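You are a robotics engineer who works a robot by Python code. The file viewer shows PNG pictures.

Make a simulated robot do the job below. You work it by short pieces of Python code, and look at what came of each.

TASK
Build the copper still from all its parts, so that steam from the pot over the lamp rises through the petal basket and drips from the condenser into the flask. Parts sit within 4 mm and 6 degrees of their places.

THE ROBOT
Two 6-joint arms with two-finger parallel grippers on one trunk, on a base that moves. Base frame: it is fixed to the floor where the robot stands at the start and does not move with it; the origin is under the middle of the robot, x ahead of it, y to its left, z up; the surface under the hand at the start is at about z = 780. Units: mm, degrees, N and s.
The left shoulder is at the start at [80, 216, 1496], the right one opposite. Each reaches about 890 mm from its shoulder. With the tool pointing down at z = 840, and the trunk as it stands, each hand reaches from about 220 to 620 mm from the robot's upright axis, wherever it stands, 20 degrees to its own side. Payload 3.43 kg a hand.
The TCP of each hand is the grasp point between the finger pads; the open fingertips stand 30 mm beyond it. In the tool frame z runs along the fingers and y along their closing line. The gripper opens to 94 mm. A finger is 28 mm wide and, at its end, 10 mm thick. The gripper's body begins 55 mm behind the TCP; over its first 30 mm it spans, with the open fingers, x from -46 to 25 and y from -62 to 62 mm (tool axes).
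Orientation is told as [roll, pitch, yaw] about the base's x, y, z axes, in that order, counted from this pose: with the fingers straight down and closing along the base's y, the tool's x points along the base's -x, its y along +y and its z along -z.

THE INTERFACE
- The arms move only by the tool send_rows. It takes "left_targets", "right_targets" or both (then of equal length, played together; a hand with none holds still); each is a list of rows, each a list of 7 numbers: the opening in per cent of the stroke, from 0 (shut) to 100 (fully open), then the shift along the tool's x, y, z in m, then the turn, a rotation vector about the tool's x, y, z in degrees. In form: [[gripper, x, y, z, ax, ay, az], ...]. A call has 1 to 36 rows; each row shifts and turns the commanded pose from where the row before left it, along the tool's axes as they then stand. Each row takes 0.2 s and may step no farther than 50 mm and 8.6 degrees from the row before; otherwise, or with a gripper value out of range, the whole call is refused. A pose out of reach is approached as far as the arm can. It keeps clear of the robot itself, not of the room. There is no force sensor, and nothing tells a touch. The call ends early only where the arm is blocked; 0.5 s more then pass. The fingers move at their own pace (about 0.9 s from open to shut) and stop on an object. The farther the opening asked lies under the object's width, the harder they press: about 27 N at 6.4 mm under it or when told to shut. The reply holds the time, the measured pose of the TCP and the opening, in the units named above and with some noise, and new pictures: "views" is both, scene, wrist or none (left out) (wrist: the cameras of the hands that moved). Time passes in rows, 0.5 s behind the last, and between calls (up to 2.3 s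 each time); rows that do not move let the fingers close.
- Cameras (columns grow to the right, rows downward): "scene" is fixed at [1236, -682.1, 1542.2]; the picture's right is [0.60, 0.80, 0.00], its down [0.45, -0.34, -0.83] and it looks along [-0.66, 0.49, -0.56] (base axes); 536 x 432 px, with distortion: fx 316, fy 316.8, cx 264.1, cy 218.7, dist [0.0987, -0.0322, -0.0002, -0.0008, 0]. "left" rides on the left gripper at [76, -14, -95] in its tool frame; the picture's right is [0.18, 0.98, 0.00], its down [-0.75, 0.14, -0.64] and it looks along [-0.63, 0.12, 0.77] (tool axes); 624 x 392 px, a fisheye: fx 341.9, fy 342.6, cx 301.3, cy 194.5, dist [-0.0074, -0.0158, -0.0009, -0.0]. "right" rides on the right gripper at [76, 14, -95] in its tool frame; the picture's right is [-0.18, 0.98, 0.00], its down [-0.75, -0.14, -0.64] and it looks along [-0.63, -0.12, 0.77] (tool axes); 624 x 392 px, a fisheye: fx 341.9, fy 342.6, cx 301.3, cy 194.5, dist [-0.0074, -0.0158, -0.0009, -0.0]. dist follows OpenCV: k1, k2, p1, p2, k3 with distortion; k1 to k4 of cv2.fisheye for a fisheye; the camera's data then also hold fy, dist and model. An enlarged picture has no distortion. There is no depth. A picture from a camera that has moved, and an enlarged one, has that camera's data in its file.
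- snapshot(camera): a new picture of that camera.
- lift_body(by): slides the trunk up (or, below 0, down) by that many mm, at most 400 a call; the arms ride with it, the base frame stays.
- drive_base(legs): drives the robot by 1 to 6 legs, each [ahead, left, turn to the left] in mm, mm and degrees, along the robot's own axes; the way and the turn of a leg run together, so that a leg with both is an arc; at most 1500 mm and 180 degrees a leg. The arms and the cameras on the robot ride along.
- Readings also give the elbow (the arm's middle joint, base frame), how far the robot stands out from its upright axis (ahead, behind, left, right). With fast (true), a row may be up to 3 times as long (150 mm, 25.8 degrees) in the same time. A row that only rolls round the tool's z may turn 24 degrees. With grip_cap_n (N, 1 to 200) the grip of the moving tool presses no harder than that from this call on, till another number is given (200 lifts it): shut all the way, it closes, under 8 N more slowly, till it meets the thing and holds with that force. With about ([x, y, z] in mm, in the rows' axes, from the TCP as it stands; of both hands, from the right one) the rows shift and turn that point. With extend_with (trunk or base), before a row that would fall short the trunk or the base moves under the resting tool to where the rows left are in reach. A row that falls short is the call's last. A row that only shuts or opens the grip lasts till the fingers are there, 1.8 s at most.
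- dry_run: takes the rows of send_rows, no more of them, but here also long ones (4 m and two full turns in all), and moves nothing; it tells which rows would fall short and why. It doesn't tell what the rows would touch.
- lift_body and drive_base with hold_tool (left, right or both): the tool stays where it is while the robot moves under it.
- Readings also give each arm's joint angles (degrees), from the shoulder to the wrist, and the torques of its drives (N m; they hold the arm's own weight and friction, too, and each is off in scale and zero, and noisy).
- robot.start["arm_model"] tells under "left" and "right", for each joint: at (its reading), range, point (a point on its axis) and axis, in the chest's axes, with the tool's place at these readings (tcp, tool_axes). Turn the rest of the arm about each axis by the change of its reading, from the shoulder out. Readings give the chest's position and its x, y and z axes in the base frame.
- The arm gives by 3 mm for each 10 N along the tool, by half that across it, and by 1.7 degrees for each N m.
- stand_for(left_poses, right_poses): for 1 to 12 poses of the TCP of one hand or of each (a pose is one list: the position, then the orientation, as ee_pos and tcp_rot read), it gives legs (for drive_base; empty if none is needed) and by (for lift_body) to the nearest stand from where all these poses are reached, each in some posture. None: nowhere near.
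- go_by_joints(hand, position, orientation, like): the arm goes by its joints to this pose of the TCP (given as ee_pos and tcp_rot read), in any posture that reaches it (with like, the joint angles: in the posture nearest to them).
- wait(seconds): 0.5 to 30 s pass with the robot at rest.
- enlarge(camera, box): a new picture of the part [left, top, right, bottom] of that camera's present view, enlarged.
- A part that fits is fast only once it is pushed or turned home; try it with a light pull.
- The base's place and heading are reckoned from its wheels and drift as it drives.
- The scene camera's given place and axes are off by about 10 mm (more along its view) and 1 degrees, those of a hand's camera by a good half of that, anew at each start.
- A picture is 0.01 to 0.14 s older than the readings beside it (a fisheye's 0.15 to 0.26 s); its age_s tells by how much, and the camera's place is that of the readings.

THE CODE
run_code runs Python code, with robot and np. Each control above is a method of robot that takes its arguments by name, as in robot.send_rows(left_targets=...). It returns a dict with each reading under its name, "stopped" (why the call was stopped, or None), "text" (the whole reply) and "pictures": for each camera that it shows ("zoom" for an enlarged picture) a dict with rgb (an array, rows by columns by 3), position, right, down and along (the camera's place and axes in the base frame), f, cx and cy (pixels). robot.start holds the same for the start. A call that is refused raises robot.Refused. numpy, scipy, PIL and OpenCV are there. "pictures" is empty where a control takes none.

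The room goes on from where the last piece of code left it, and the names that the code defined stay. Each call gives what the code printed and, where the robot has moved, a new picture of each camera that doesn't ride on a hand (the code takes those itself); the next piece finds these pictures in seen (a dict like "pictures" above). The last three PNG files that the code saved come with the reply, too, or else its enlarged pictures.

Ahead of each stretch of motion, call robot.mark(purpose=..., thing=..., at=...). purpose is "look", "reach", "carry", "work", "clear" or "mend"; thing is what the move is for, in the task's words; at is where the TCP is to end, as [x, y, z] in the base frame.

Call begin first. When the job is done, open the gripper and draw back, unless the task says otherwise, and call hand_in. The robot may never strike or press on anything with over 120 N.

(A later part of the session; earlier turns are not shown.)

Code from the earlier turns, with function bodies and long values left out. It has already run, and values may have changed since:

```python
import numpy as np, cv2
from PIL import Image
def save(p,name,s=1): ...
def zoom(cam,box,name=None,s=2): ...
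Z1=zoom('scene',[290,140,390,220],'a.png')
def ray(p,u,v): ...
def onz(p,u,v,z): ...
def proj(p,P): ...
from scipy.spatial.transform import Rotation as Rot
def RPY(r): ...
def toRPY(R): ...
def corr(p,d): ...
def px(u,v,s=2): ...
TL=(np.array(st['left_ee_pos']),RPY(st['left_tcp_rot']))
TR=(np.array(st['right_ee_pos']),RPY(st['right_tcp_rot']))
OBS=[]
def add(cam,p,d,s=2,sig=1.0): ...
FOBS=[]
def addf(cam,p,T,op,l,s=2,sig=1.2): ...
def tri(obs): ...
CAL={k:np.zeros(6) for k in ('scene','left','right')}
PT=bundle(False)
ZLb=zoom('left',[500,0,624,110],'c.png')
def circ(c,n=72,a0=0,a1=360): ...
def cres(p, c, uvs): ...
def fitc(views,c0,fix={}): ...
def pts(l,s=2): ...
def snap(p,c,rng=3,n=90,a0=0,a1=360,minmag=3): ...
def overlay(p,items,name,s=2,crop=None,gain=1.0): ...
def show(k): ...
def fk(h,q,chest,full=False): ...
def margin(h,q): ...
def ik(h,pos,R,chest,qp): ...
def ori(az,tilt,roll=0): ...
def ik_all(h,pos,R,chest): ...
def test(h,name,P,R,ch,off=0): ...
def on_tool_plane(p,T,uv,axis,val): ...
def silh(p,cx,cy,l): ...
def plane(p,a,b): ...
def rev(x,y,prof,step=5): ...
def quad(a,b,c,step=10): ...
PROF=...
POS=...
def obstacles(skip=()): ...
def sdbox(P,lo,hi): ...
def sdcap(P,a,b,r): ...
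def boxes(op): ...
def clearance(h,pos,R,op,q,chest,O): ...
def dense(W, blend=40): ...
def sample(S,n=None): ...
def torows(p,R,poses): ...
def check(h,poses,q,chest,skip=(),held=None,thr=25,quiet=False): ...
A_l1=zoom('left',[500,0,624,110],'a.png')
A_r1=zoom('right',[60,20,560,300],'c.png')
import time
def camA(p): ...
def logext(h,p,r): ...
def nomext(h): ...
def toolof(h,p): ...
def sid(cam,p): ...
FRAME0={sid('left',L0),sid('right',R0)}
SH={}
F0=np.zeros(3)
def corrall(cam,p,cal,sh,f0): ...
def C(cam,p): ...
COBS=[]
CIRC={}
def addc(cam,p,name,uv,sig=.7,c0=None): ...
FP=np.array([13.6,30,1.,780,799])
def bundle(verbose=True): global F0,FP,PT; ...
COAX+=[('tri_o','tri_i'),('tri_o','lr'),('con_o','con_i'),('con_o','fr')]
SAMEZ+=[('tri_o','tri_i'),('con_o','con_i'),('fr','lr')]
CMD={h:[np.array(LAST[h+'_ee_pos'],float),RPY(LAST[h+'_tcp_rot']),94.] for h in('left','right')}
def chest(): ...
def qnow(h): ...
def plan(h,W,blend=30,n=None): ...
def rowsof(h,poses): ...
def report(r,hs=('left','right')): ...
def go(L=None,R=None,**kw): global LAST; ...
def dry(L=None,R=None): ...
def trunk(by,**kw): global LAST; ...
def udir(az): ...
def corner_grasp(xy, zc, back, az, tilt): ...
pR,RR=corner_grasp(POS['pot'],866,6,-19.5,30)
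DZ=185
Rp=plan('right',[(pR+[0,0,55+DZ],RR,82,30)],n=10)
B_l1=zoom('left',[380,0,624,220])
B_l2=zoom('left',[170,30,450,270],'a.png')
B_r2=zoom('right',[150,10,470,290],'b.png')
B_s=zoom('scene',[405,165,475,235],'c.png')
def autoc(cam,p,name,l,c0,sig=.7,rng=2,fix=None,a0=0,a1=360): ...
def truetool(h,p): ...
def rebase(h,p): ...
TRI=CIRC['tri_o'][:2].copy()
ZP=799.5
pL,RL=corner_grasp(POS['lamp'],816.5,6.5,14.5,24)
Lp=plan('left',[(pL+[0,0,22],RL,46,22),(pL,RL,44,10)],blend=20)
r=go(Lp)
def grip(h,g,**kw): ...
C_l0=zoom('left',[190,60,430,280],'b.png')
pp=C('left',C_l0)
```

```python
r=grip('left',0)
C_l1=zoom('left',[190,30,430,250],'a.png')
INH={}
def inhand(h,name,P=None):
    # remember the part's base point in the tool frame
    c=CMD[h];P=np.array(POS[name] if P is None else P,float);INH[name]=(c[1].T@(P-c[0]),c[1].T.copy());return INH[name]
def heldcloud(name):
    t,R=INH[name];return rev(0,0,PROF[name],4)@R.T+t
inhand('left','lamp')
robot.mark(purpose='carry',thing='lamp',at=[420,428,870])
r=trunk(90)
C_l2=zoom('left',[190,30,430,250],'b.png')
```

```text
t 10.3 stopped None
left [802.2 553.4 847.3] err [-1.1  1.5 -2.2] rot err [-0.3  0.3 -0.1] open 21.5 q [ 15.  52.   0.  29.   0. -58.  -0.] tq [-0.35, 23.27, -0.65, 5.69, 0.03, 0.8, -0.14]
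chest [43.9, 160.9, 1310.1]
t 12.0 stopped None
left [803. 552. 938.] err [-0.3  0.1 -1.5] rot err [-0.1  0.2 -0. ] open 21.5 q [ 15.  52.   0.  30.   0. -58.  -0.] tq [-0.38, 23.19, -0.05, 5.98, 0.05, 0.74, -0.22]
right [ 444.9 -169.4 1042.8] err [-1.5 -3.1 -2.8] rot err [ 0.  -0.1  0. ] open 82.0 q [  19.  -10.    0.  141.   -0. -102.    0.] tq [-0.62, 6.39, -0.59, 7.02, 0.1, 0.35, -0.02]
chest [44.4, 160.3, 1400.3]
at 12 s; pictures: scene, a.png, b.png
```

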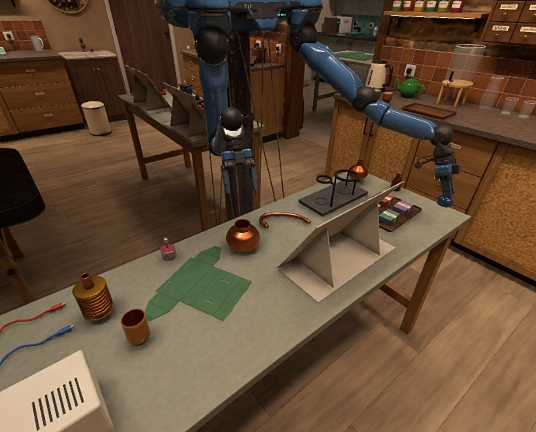

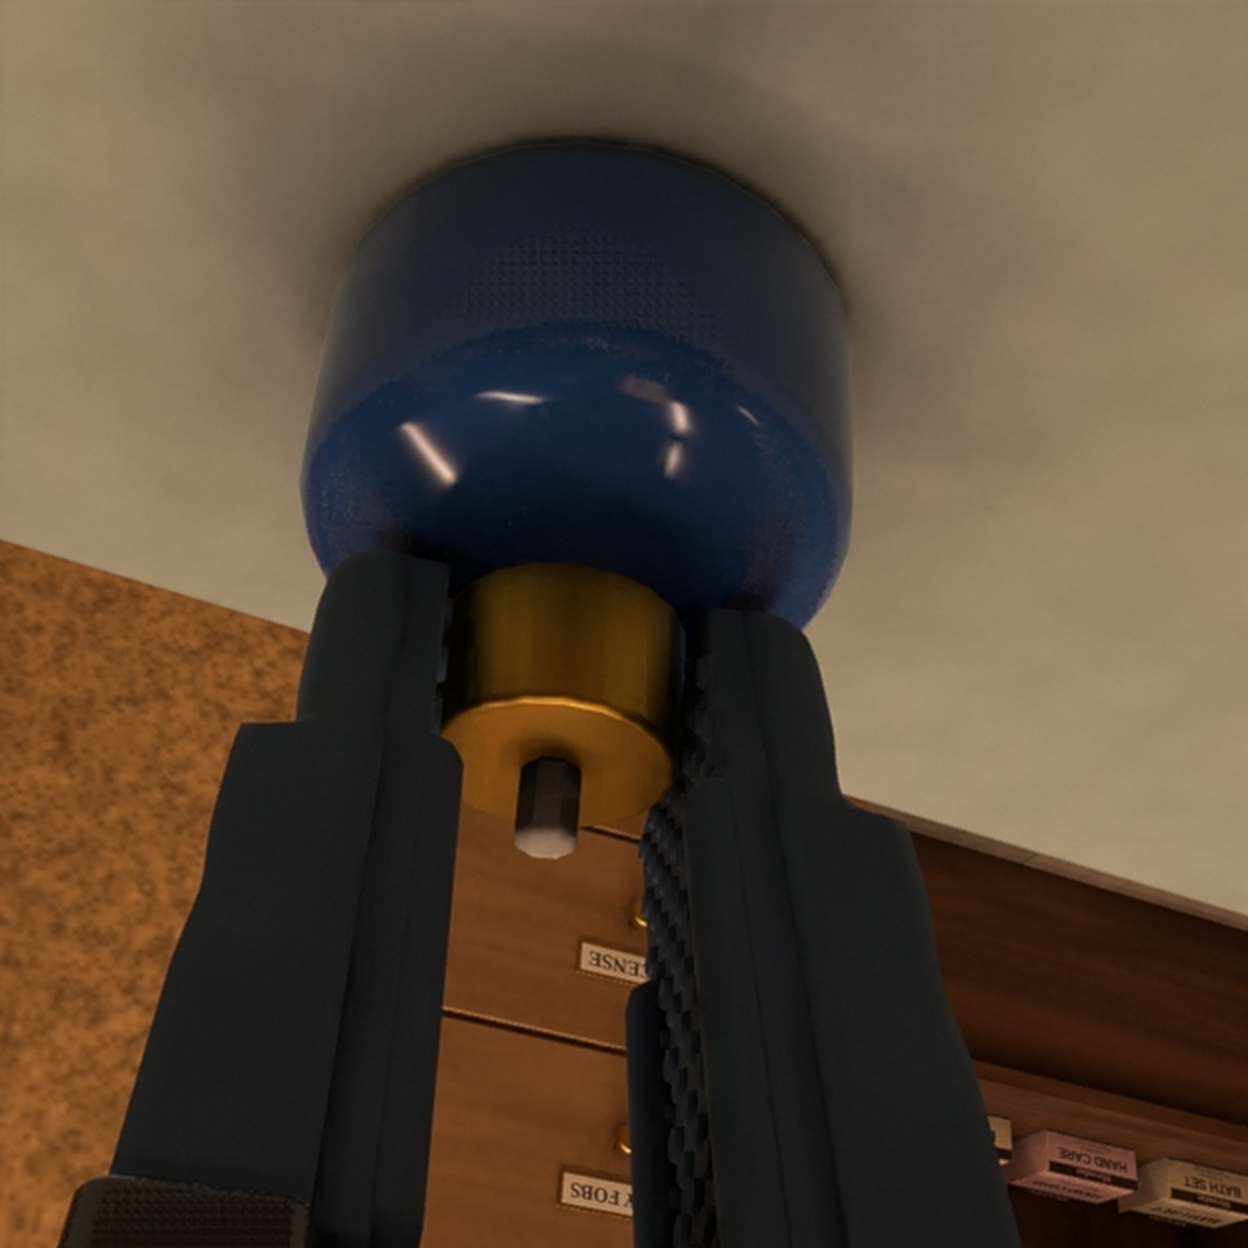

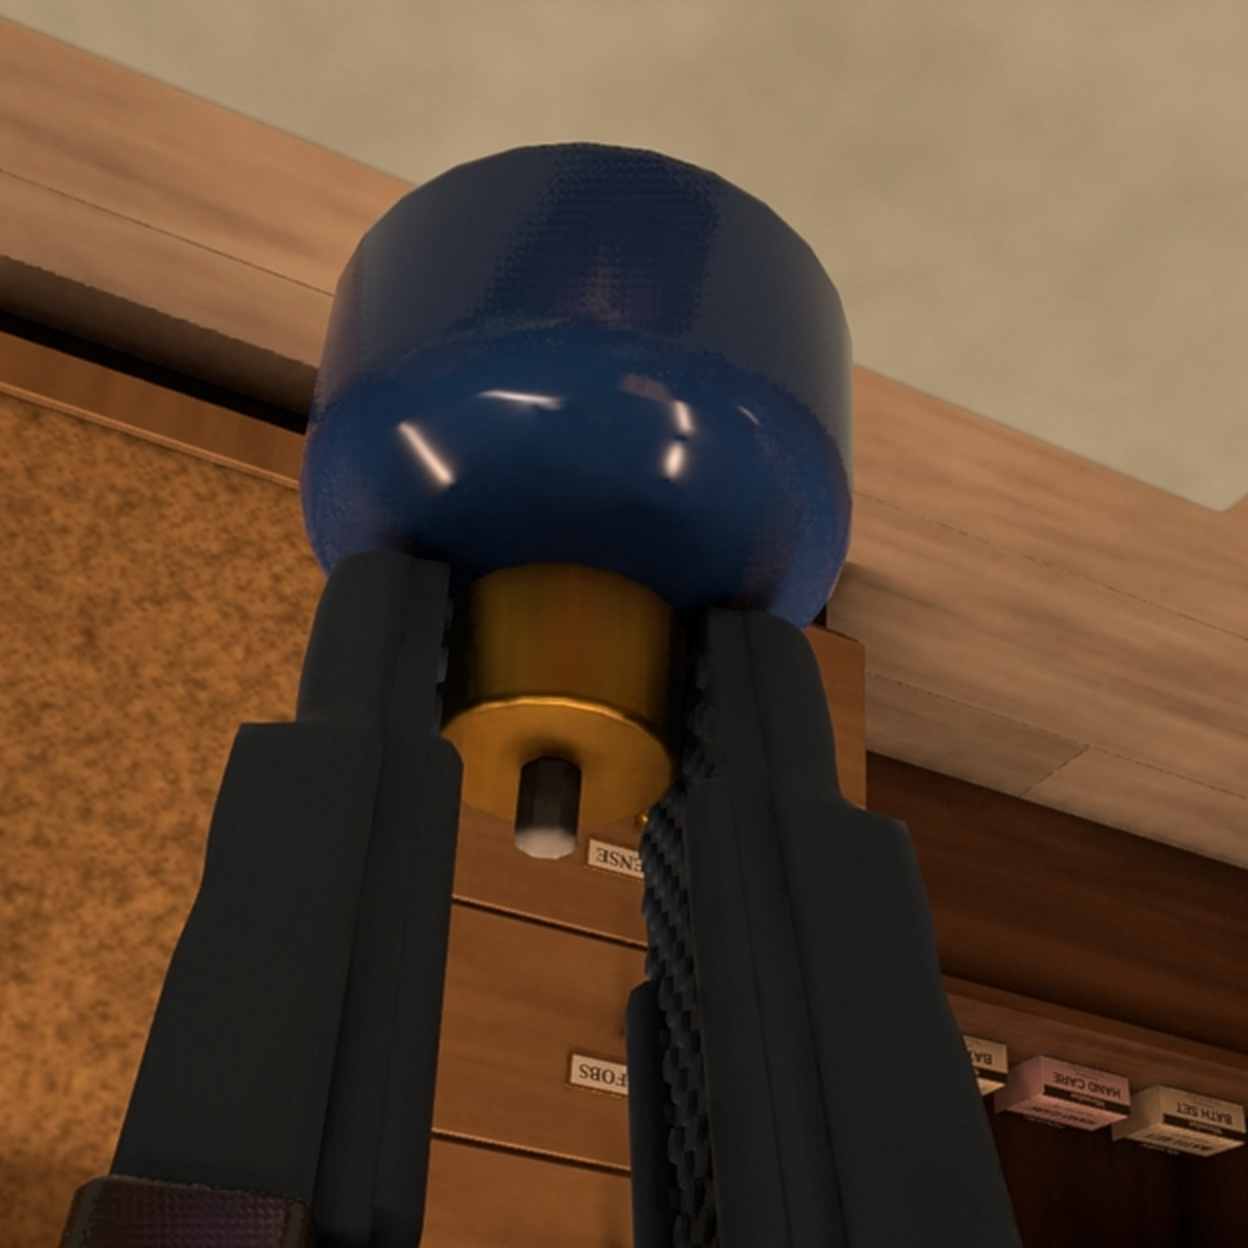

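```python
def placepose(name,P,az_R):
    t,_=INH[name];return np.array(P,float)-az_R@t
Rpl=ori(9.5,24);ppl=placepose('lamp',[*TRI,ZP],Rpl);print(ppl)
Lp=plan('left',[(CMD['left'][0]+[-110,-36,42],RL,0,42),(ppl+[0,0,118],Rpl,0,42),(ppl+[0,0,95],Rpl,0,16),(ppl+[0,0,15],Rpl,0,20)],blend=24)
hc=heldcloud('lamp')
q=check('left',Lp,qnow('left'),chest(),skip=['lamp'],held=(22,hc))
check('left',[(ppl,Rpl,28)],q,chest(),skip=['lamp'])
dry(Lp)
```

```text
[419.4 428.1 869. ]
left 17 rows; joint margin 9 (10, array([ 10., -18.,   0., 138.,   0., -96.,  -1.])) max step 19 end q [ 10. -22.   0. 122.   0. -76.  -1.] 
    {'tripod': (9.7, 'fin+', 16), 'held-tripod': (17.5, '', 12), 'held-plate': (15.0, '', 16)}
left 1 rows; joint margin 27 (0, array([ 10., -22.,   0., 120.,   0., -74.,  -1.])) max step 3 end q [ 10. -22.   0. 120.   0. -74.  -1.] 
    {'tripod': (3.2, 'fin+', 0)}
every row is in reach
at 12 s; pictures: scene
```

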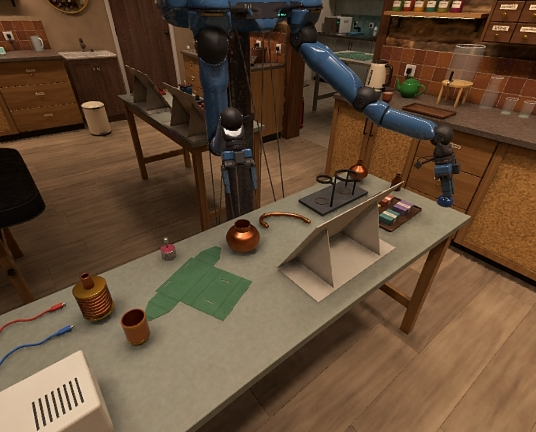

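```python
Lp=plan('left',[(CMD['left'][0]+[-110,-36,42],RL,0,28),(ppl+[0,0,118],Rpl,0,40),(ppl+[0,0,95],Rpl,0,14),(ppl+[0,0,15],Rpl,0,18)],blend=24)
robot.mark(purpose='carry',thing='lamp',at=ppl.round().tolist())
r=go(Lp)
D_l=zoom('left',[100,20,520,300]);D_s=zoom('scene',[305,150,375,215]);logext('left',D_l,r)
def lampbase(): c=CMD['left'];return c[0]+c[1]@INH['lamp'][0]
b=lampbase();its=[CIRC['lr'],CIRC['tri_o'],CIRC['tri_i'],[*b,27]]
overlay(C('left',D_l),its,'a.png',gain=1.3);overlay(C('scene',D_s),its,'b.png',gain=1.4);print(toolof('left',D_l)[0]-CMD['left'][0])
```

```text
t 16.1 stopped None
left [418.6 430.5 885.5] err [-0.8  2.4  1.5] rot err [-0.1 -0.2  0.2] open 21.5 q [ 11. -22.   0. 123.   1. -76.  -2.] tq [-0.42, 0.76, -0.58, 6.25, 0.0, 0.74, -0.23]
chest [44.6, 159.7, 1399.4]
[-0.2  2.8  1.1]
at 16 s; pictures: scene, a.png, b.png
```

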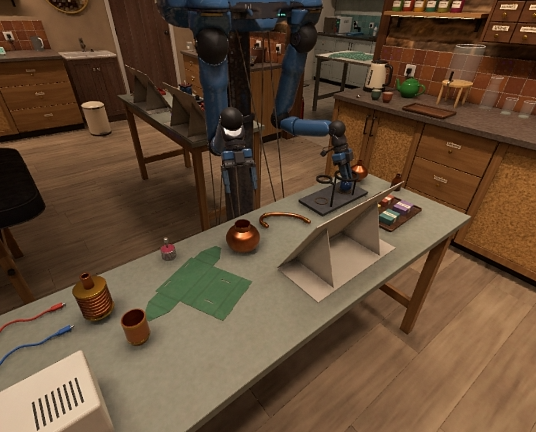

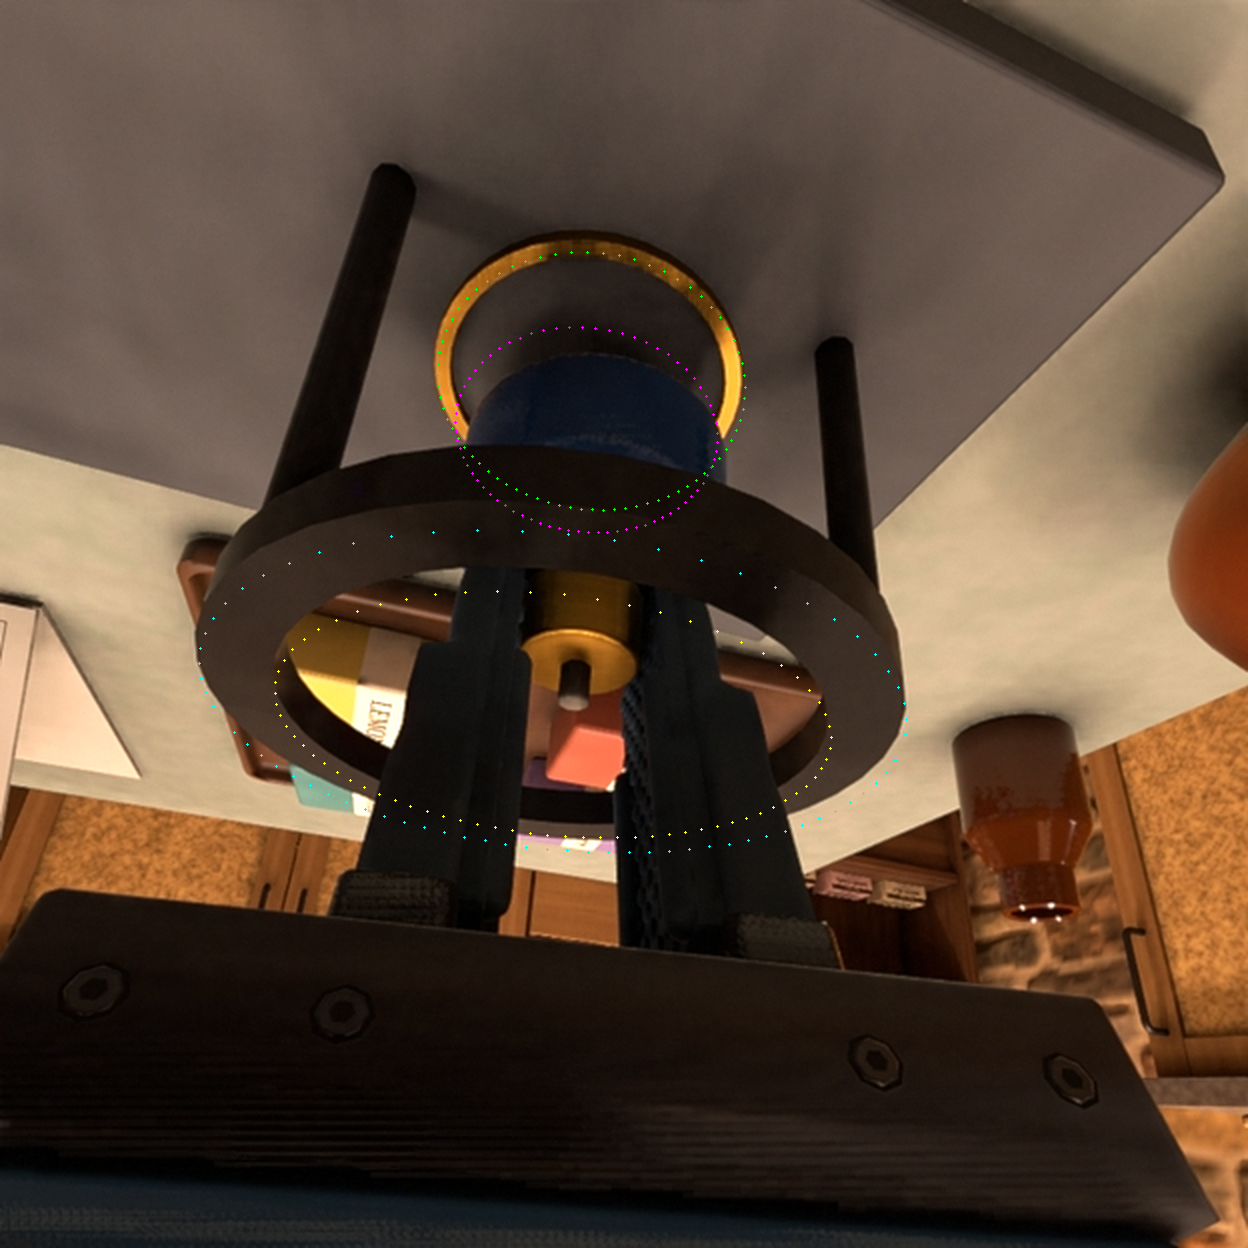

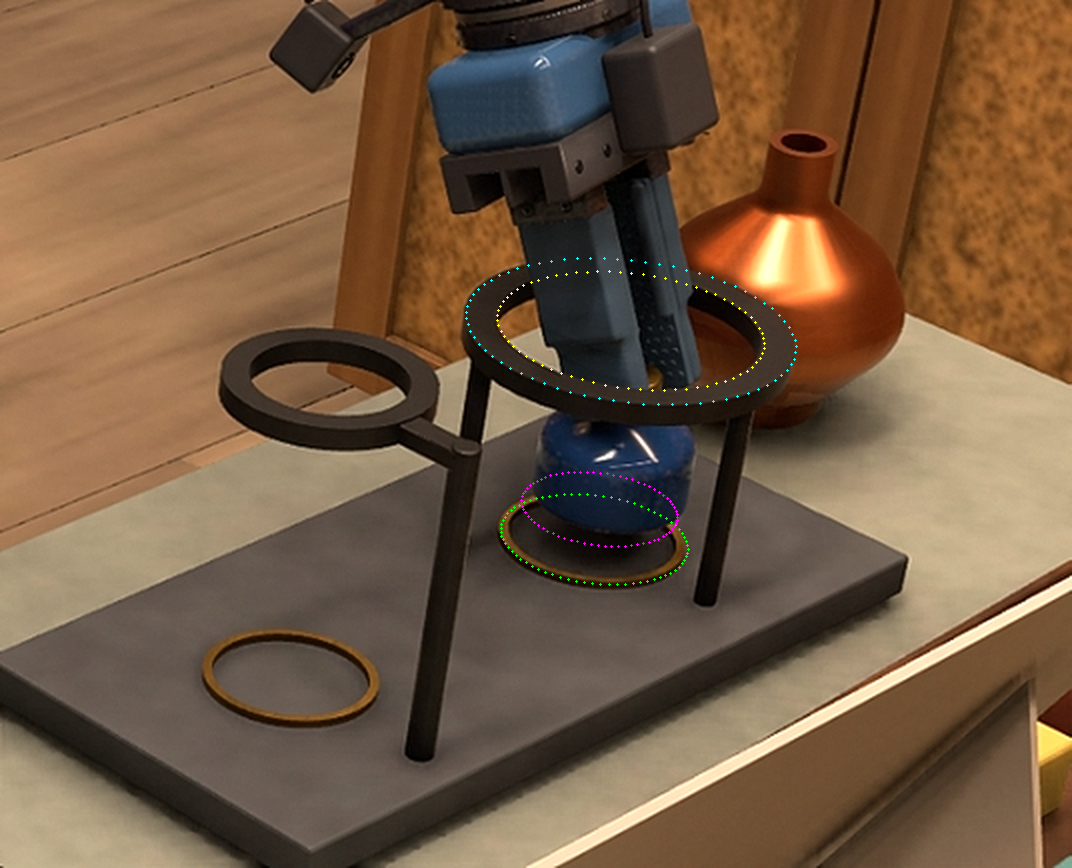

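```python
import inspect
COBS[:]=[o for o in COBS if not(o[2] in('tri_o','tri_i','con_o','con_i','lr','fr'))]
def edges(cam,p,l,c0,rng=1.5,arcs=((0,360),),tol=.8,fix=None):
    pp=C(cam,p);fix={2:c0[2]} if fix is None else fix
    c,_=fitc([(pp,pts(l))],c0,fix)
    for it in range(2):
        e=np.concatenate([snap(pp,c,rng,max(6,int(60*(b-a)/360)),a,b).reshape(-1,2) for a,b in arcs]);c,m=fitc([(pp,e)],c,fix)
    return e[np.abs(cres(pp,c,e))<tol],c
VIS={}
def autoc(cam,p,name,l,c0,sig=.5,**kw):
    e,c=edges(cam,p,l,c0,**kw);print(cam,name,c,len(e));addc(cam,p,name,e,sig,c);VIS.setdefault(id(p),[]).append(e);return c
def showe(p,name,s=2,gain=1.4,extra=[]):
    im=np.clip(p['rgb'].astype(float)*gain,0,255).astype(np.uint8);im=np.array(Image.fromarray(im).resize((im.shape[1]*s,im.shape[0]*s),Image.LANCZOS))
    for i,e in enumerate(VIS.get(id(p),[])+extra):
        for u in (e+.5)*s-.5: cv2.circle(im,(int(round(u[0])),int(round(u[1]))),1,[(0,255,0),(0,255,255),(255,255,0),(255,0,255),(255,255,255),(255,80,80)][i%6],-1)
    Image.fromarray(im).save(name)
K=CIRC
autoc('left',D_l,'tri_o',[(500,500),(197,640),(901,700),(820,797),(350,520),(750,550)],K['tri_o'],sig=1)
autoc('left',D_l,'tri_i',[(278,680),(540,564),(823,720),(570,822)],K['tri_i'],sig=1)
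autoc('left',D_l,'lr',[(435,370),(585,240),(743,385),(465,440)],K['lr'],arcs=((90,280),),sig=1)
autoc('left',D_l,'lri',[(452,372),(585,258),(724,385),(468,420)],K['lr'],arcs=((100,280),),sig=1)
autoc('scene',Z1,'tri_o',[(481,370),(613,317),(747,393),(520,331),(710,347),(613,436)],K['tri_o'],arcs=((60,220),),rng=1)
autoc('scene',Z1,'tri_i',[(503,372),(613,331),(724,390),(613,420)],K['tri_i'],arcs=((-130,40),),rng=1)
autoc('scene',D_s,'con_o',[(220,375),(325,327),(440,388),(330,430)],K['con_o'],arcs=((50,220),),rng=1)
autoc('scene',D_s,'con_i',[(247,378),(325,341),(411,387),(330,413)],K['con_i'],arcs=((-130,30),),rng=1)
autoc('scene',D_s,'fr',[(202,672),(280,629),(380,680),(300,723)],K['fr'],arcs=((40,230),),rng=1)
autoc('scene',Z1,'lr',[(510,540),(584,508),(660,550),(584,582)],K['lr'],arcs=((40,230),),rng=1)
autoc('scene',Z1,'lri',[(517,541),(584,513),(652,549),(584,576)],K['lr'],arcs=((-130,30),),rng=1)
autoc('left',ZLb,'tri_o',[(945,168),(1021,260),(610,779),(850,200),(900,575),(750,718)],K['tri_o'],arcs=((10,220),))
autoc('left',ZLb,'tri_i',[(885,251),(960,330),(562,680),(615,738),(700,382),(860,577)],K['tri_i'])
autoc('left',ZLb,'con_o',[(443,12),(524,150),(290,541),(305,105),(440,395)],K['con_o'],arcs=((110,240),))
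autoc('left',ZLb,'con_i',[(420,98),(479,200),(300,488),(244,385)],K['con_i'],arcs=((60,240),))
autoc('left',ZLb,'fr',[(88,520),(145,618),(185,354),(256,430)],K['fr'],arcs=((-160,40),))
autoc('left',ZLb,'lr',[(431,665),(480,722),(631,525),(560,473)],K['lr'],arcs=((-160,0),(100,150)))
showe(D_l,'a.png');showe(Z1,'b.png');showe(ZLb,'c.png')
```

```text
left tri_o [419.1 426.8 884.9  53.2] 40
left tri_i [419.  426.8 884.9  42.7] 40
left lr [423.  427.6 802.3  32. ] 30
left lri [422.8 427.5 802.3  28.8] 27
scene tri_o [424.3 429.6 884.9  56. ] 24
scene tri_i [423.4 430.3 884.9  46.2] 12
scene con_o [426.9 274.7 914.8  34.7] 27
scene con_i [427.7 274.  914.8  25.7] 26
scene fr [425.8 275.5 802.3  29.2] 27
scene lr [425.4 428.4 802.3  32.5] 21
scene lri [422.9 430.5 802.3  29.5] 15
left tri_o [425.4 428.5 884.9  55.8] 31
left tri_i [425.4 428.6 884.9  44.8] 54
left con_o [427.1 274.1 914.8  35. ] 21
left con_i [427.  274.1 914.8  25.9] 28
left fr [427.  273.9 802.3  29.5] 33
left lr [425.3 428.7 802.3  32.5] 34
at 16 s; pictures: a.png, b.png, c.png
```

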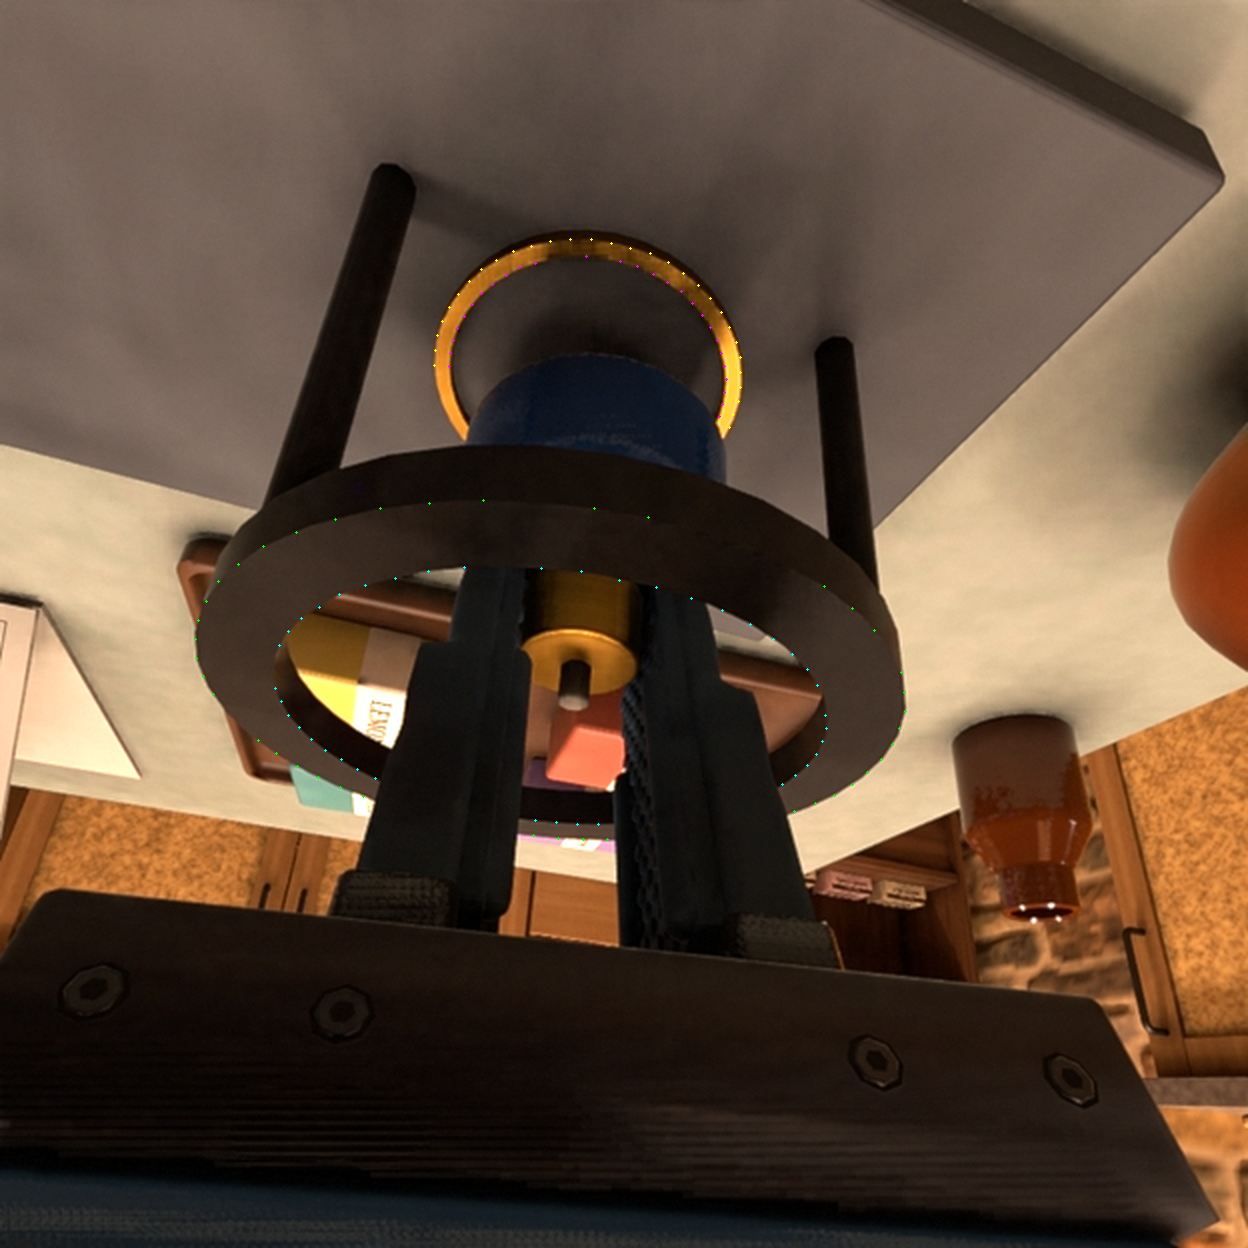

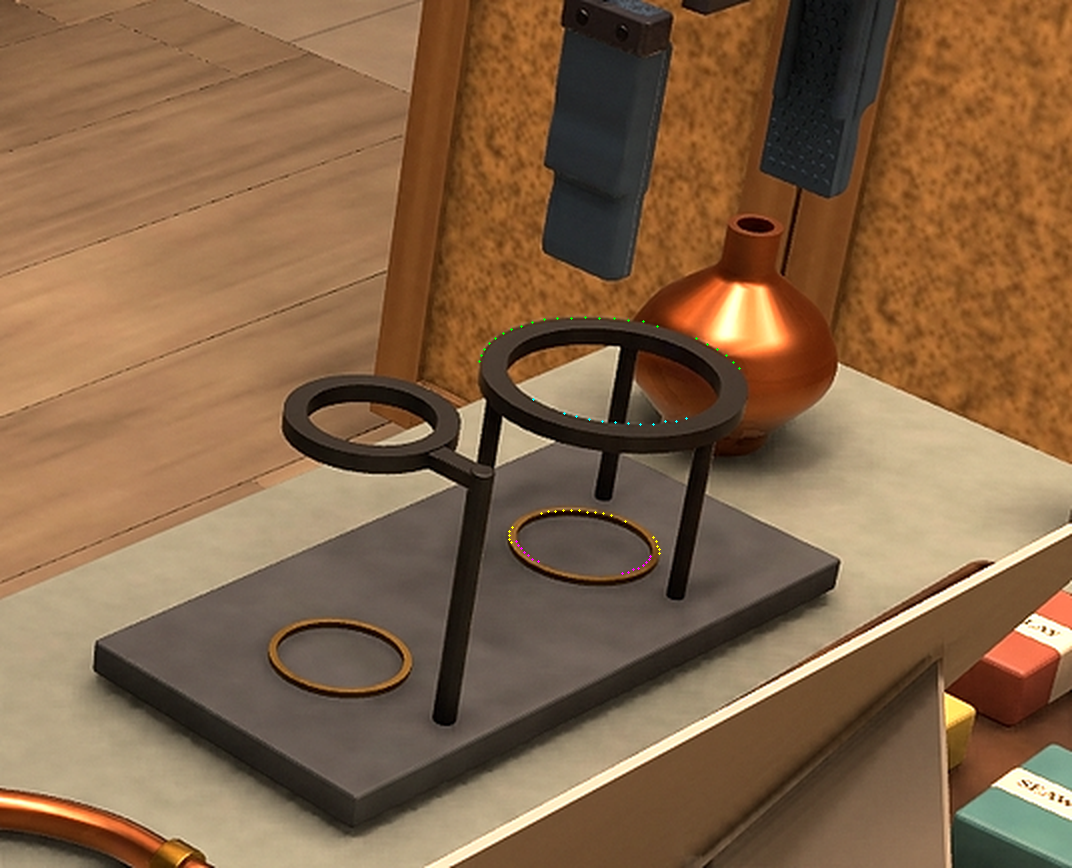

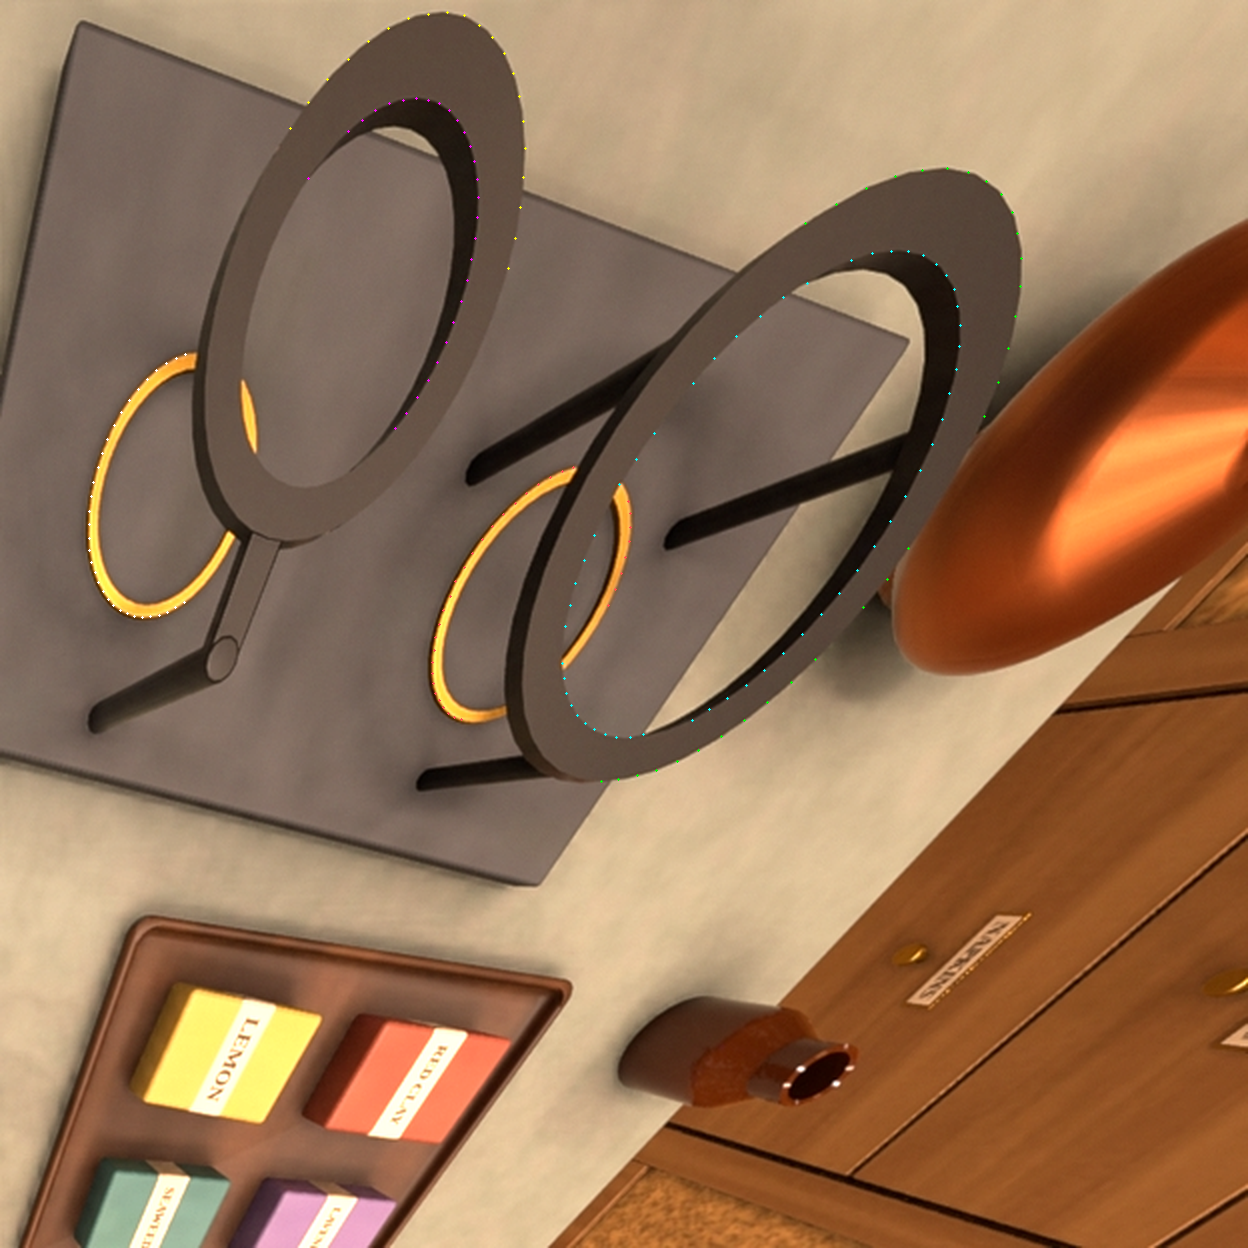

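```python
PRI=np.array([.12,.12,.12,.9,.9,.9]);SHP={}
ZCON={}  # circle name -> ('table',dz,sig)
def bundle(verbose=True,iters=8,show=None):
    global F0,FP,PT,COV
    names=sorted({o[2] for o in OBS if sum(x[2]==o[2] for x in OBS)>1}); cn=sorted({o[2] for o in COBS})
    shots=sorted({sid(o[0],o[1]) for o in OBS+COBS+FOBS if o[0]!='scene'})
    V={('cal',k):CAL[k].copy() for k in CAL};V['fp']=np.array(FP,float);V['f0']=np.array(F0,float)
    for k in shots:V['sh',k]=SH.get(k,np.zeros(6)).copy()
    for n in names:V['p',n]=tri([(C(o[0],o[1]),o[3]) for o in OBS if o[2]==n])
    for n in cn:V['c',n]=CIRC[n].copy()
    B=[]
    def camdeps(cam,p):
        d=[('cal',cam)]
        if cam!='scene':
            d.append(('sh',sid(cam,p)))
            if sid(cam,p) in FRAME0:d.append('f0')
        return d
    def cp(cam,p): return corrall(cam,p,{cam:V['cal',cam]},{} if cam=='scene' else {sid(cam,p):V['sh',sid(cam,p)]},V['f0'])
    for cam,p,n,uv,sg in OBS:
        if n in names:B.append(((cam,n),camdeps(cam,p)+[('p',n)],lambda cam=cam,p=p,n=n,uv=uv,sg=sg:(proj(cp(cam,p),V['p',n])[0]-uv)/sg,1))
    for cam,p,T,op,sx,sy,o,uv,sg in FOBS:
        def f(cam=cam,p=p,T=T,op=op,sx=sx,sy=sy,o=o,uv=uv,sg=sg):
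            w,tz,dy=V['fp'][:3];v=np.array([sx*w,sy*(op/2+dy+o),tz])
            if cam=='scene':
                X=T[0]+T[1]@v;f0=V['f0']
                if T is TL or T is TR:X=Rot.from_euler('z',f0[2],degrees=True).apply(X)+[f0[0],f0[1],0]
                return (proj(cp(cam,p),X)[0]-uv)/(sg*2)
            T2=toolof(cam,p);return (proj(corr(p,V['cal',cam]),T2[0]+T2[1]@v)[0]-uv)/sg
        B.append(((cam,'f',sx,sy),[('cal',cam),'fp','f0'],f,1))
    for cam,p,n,uv,sg in COBS:
        B.append(((cam,n),camdeps(cam,p)+[('c',n)],lambda cam=cam,p=p,n=n,uv=uv,sg=sg:cres(cp(cam,p),V['c',n],uv)/sg*min(1,np.sqrt(10/len(uv))),1))
    pr=lambda lab,d,f:B.append((lab,d,f,0))
    pr('ps',[('cal','scene')],lambda:V['cal','scene']/[1,1,1,8,8,14])
    for h in('left','right'):pr('p'+h,[('cal',h)],lambda h=h:V['cal',h]/[.6,.6,.6,5,5,5])
    pr('f0',['f0'],lambda:V['f0']/[3,3,.3]);pr('fp',['fp'],lambda:(V['fp']-[13.6,30,.5,780,797])/[1,.7,.7,5,20])
    for k in shots:pr('sh',[('sh',k)],lambda k=k:V['sh',k]/(PRI*SHP.get(k,1)))
    for n in names:
        if n[0]=='c' and len(n)==2:pr(n,[('p',n),'fp'],lambda n=n:np.array([(V['p',n][2]-V['fp'][3]-1)/.4]))
        if n[:2]=='tc':pr(n,[('p',n),'fp'],lambda n=n:np.array([(V['p',n][2]-V['fp'][3])/.5]))
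        if n in('p1','p2','p3','p4'):pr(n,[('p',n),'fp'],lambda n=n:np.array([(V['p',n][2]-V['fp'][4])/.4]))
    for n in cn:
        pr('w',[('c',n)],lambda n=n,c0=CIRC[n].copy():(V['c',n]-c0)/30)
        if n in ZCON:pr(n,[('c',n),'fp'],lambda n=n:np.array([(V['c',n][2]-V['fp'][3 if ZCON[n][0]=='table' else 4]-ZCON[n][1])/ZCON[n][2]]))
    for a,b in COAX:
        if a in cn and b in cn:pr((a,b),[('c',a),('c',b)],lambda a=a,b=b:(V['c',a][:2]-V['c',b][:2])/.15)
    for a,b in SAMEZ:
        if a in cn and b in cn:pr((a,b),[('c',a),('c',b)],lambda a=a,b=b:(V['c',a][2:3]-V['c',b][2:3])/.1)
    off={};N=0
    for k,v in V.items():off[k]=N;N+=len(v)
    for it in range(iters):
        H=np.zeros((N,N));g=np.zeros(N)
        for lab,deps,f,rob in B:
            r=f();J=[];ix=[]
            for k in deps:
                for j in range(len(V[k])):
                    V[k][j]+=1e-3;J.append((f()-r)/1e-3);V[k][j]-=1e-3;ix.append(off[k]+j)
            J=np.array(J).T;w=1/np.sqrt(1+(r/1.5)**2) if rob else np.ones(len(r))
            H[np.ix_(ix,ix)]+=J.T@(J*w[:,None]);g[ix]+=J.T@(w*r)
        dx=-np.linalg.solve(H+1e-6*np.eye(N),g)
        for k in V:V[k]+=dx[off[k]:off[k]+len(V[k])]
        if np.abs(dx).max()<.03:break
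    sd=np.sqrt(np.diag(np.linalg.inv(H+1e-6*np.eye(N))))
    for k in CAL:CAL[k]=V['cal',k]
    FP=V['fp'];F0=V['f0'];SH.update({k:V['sh',k] for k in shots});PT={n:V['p',n] for n in names};CIRC.update({n:V['c',n] for n in cn})
    with np.printoptions(precision=2):
        print(CAL,'FP',FP,'F0',F0)
        print('big',[(lab,round(float(np.abs(f()).max()),1)) for lab,d,f,rob in B if np.abs(f()).max()>2.5])
        if verbose:
            for k in shots:print('  shot',k[:4],V['sh',k])
    if verbose:print({n:PT[n] for n in names if not(n[0]=='c' and len(n)==2)})
    for n in cn:
        if show is None or n in show:print(n,CIRC[n],sd[off['c',n]:off['c',n]+4])
SHP[sid('left',A_l1)]=2.5;SHP[sid('right',A_r1)]=2.5
add('left',D_l,dict(p4=(1223,180),fl=(1042,912)),sig=1.2);add('left',ZLb,dict(p4=(909,340),p1=(80,21),p3=(538,884),post=(222,659)));add('scene',D_s,dict(p3=(909,556),post=(463,447)),sig=1.3)
COAX.append(('lr','lri'));SAMEZ.append(('lr','lri'))
t0=time.time();bundle();print(time.time()-t0)
```

```text
{'scene': array([-0.32,  1.11,  0.05, -0.5 , -3.23, -6.91]), 'left': array([-1.  , -0.05,  0.23,  1.99, -3.85, -3.04]), 'right': array([-0.3 ,  0.28, -0.05,  4.24,  0.4 ,  7.01])} FP [ 13.73  29.97   0.97 778.83 798.14] F0 [-0.58 -0.03 -0.02]
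big []
  shot ('left', np.float64(314.6), np.float64(399.2), np.float64(941.1)) [-0.02  0.    0.02 -0.28  1.9  -0.98]
  shot ('left', np.float64(558.7), np.float64(154.3), np.float64(1227.4)) [-0.08  0.02  0.    0.59 -0.22  0.82]
  shot ('left', np.float64(602.6), np.float64(316.9), np.float64(1225.8)) [-0.09 -0.15  0.01 -1.96  0.53 -0.93]
  shot ('left', np.float64(692.0), np.float64(508.5), np.float64(963.4)) [-0.01  0.02  0.01  0.44 -0.03 -0.16]
  shot ('right', np.float64(322.5), np.float64(-282.7), np.float64(1103.4)) [ 0.03  0.05  0.02  0.33 -0.4  -0.19]
  shot ('right', np.float64(343.0), np.float64(-117.3), np.float64(1000.3)) [-0.04 -0.02  0.03  0.75 -0.36  0.2 ]
  shot ('right', np.float64(366.5), np.float64(-120.4), np.float64(1104.6)) [ 0.2  -0.01  0.15 -3.37 -0.91  1.56]
{'bd': array([ 766.8,  273.9, 1043.9]), 'fl': array([542.2, 664.2, 858. ]), 'knob': array([ 347.5, -421.9,  862.5]), 'p1': array([353.7, 203.4, 798.1]), 'p2': array([502.8, 205.2, 798.2]), 'p3': array([498.4, 513.3, 798.1]), 'p4': array([349.8, 511.1, 798.1]), 'post': array([484.9, 273.7, 913.3]), 'sA': array([712.8, 401.4, 808.6]), 'sB': array([709.4, 418.9, 813.6]), 'tc': array([870.1, 713.1, 778.6]), 'wick': array([809.9, 553.6, 836.5])}
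con_i [427.  273.2 913.8  26. ] [0.9 0.7 0.9 0.1]
con_o [427.1 273.2 913.9  35. ] [0.9 0.7 0.9 0.1]
fr [427.1 273.2 801.8  29.6] [0.9 0.7 1.  0.1]
lampc [810.2 553.7 828.4  11.2] [1.1 0.9 1.  0.1]
lr [425.2 428.2 801.7  32.4] [0.9 0.8 1.  0.1]
lri [425.1 428.1 801.8  29.1] [0.9 0.8 1.  0.1]
pot_i [ 452.3 -172.3  879.6   25.8] [1.  0.8 0.9 0.2]
pot_o [ 452.3 -172.3  879.6   28.9] [1.  0.8 0.9 0.2]
tri_i [425.2 428.2 884.2  44.9] [0.9 0.8 0.9 0.1]
tri_o [425.2 428.2 884.2  56. ] [0.9 0.8 0.9 0.1]
2.769747495651245
at 16 s; pictures: none, as the robot has not moved
```

```python
pl=C('left',D_l);ps=C('scene',D_s)
T=truetool('left',D_l);print('tool',T[0],T[0]-CMD['left'][0])
e_top,c=edges('left',D_l,[(523,658),(578,629),(637,665),(590,692)],[425,428,866,11.2],fix={3:11.2},arcs=((100,280),(-40,40)));print('collar top',c)
e1,c1=edges('left',D_l,[(468,435),(500,385),(595,353),(690,395),(722,445)],[425,428,818,27],fix={2:818},arcs=((120,260),));print(c1)
e2,c2=edges('scene',D_s,[(535,490),(560,520),(610,534),(660,529),(686,508)],[425,428,818,27],fix={2:818},arcs=((-120,30),));print(c2)
cb,m=fitc([(pl,e1),(ps,e2)],[425,428,818,27]);print('base both',cb,m)
for z in (779,781,783):
    print(fitc([(C('scene',B_s),pts([(416,690),(440,725),(490,748),(545,755),(585,740)]))],[810,553,z,27],{2:z}))
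showe(D_l,'a.png',extra=[e_top,e1]);showe(D_s,'b.png',extra=[e2])
```

```text
tool [419.1 430.8 887.3] [-0.2  2.7  3.3]
collar top [432.7 433.6 864.3  11.2]
[430.  432.8 818.   27.6]
[427.7 430.3 818.   25.7]
base both [428.3 432.3 818.8  26.8] 0.8188418144403116
(array([809.1, 557.6, 779. ,  26.7]), 0.043475978394952666)
(array([810.2, 554.3, 781. ,  26.6]), 0.043476002349233635)
(array([811.3, 551.1, 783. ,  26.5]), 0.043475954439713214)
at 16 s; pictures: a.png, b.png
```

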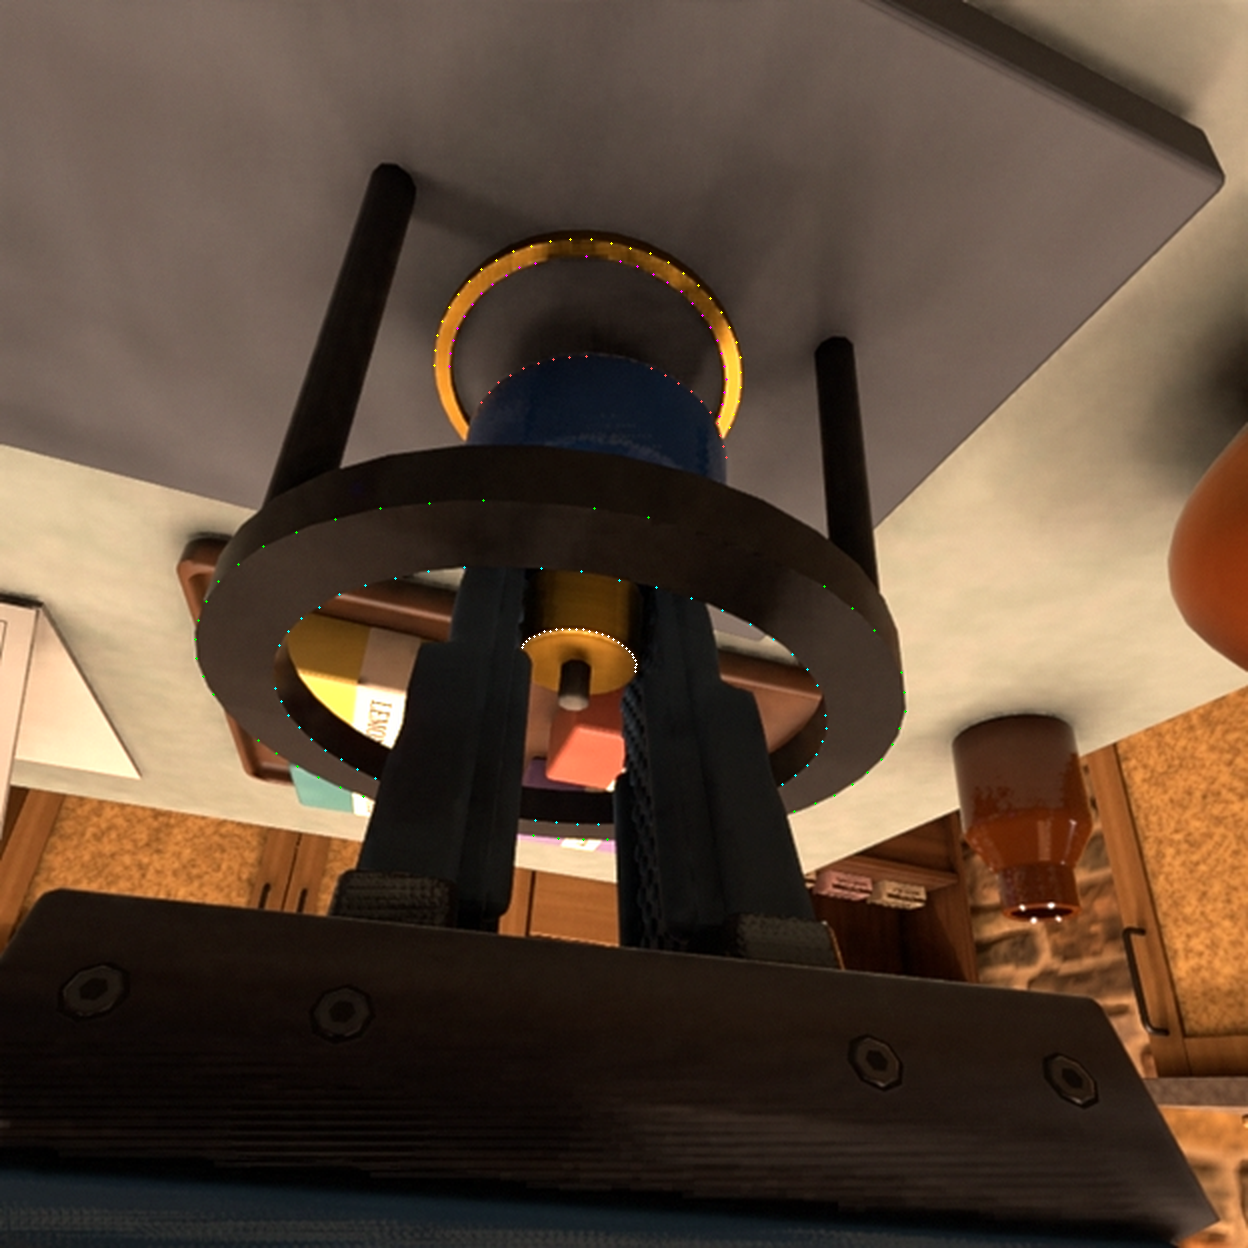

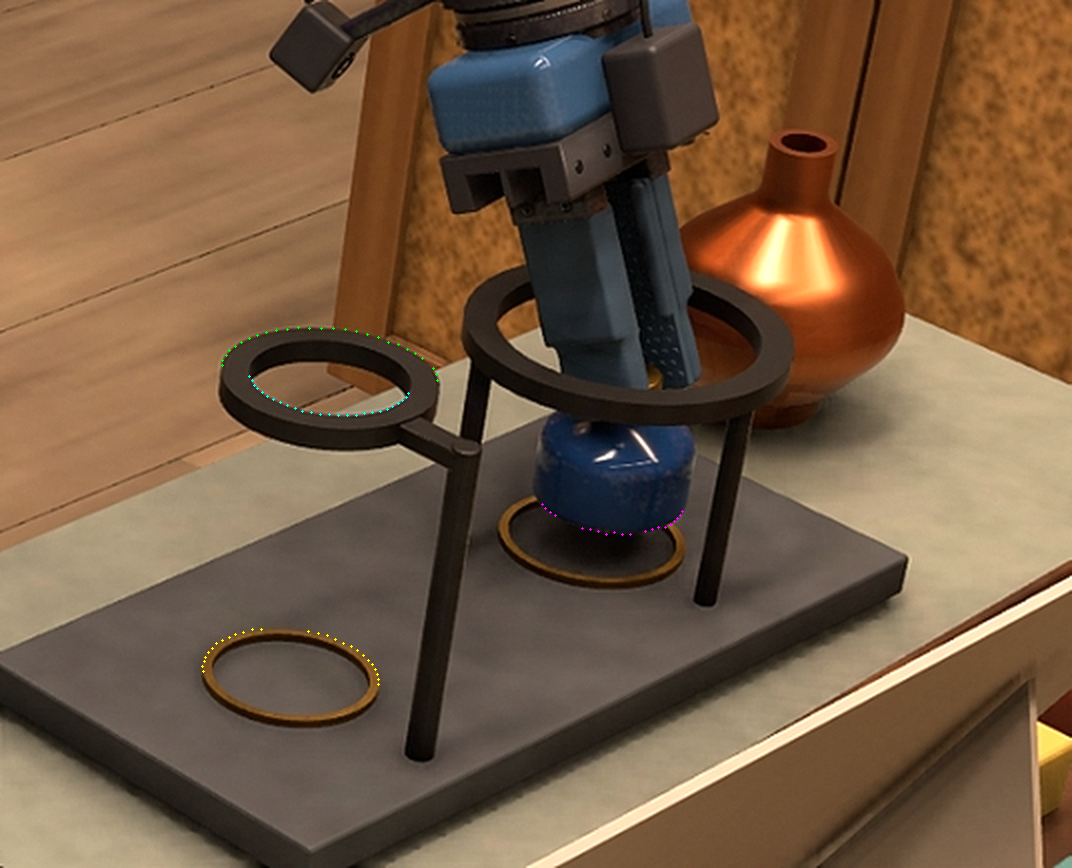

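```python
TRI=CIRC['tri_o'][:2].copy();CR=CIRC['con_o'][:2].copy();ZP=798.3
CMD['left'][0]=T[0].copy()
p=CMD['left'][0];R=CMD['left'][1]
Lp=plan('left',[(p+[-1.8,-3.8,-10],R,0,8),(p+[-1.8,-3.8,-19.6],R,0,6)],blend=14)
check('left',Lp,qnow('left'),chest(),skip=['lamp'],held=(27,))
robot.mark(purpose='carry',thing='lamp',at=Lp[-1][0].round().tolist())
r=go(Lp)
E_l=zoom('left',[150,20,470,300],'a.png');E_s=zoom('scene',[315,160,365,210],'b.png')
```

```text
left 4 rows; joint margin 24 (0, array([ 11., -22.,   0., 123.,   1., -76.,  -1.])) max step 1 end q [ 10. -23.   0. 120.   0. -73.  -1.] 
    {'tripod': (2.3, 'fin+', 3)}
t 17.0 stopped None
left [417.5 426.1 868.1] err [ 0.2 -0.9  0.4] rot err [-0.1 -0.2  0.1] open 21.5 q [ 10. -23.   0. 120.   0. -73.  -0.] tq [-0.47, 1.17, 0.27, 3.7, 0.31, 0.64, -0.25]
chest [44.4, 159.5, 1399.5]
at 17 s; pictures: scene, a.png, b.png
```

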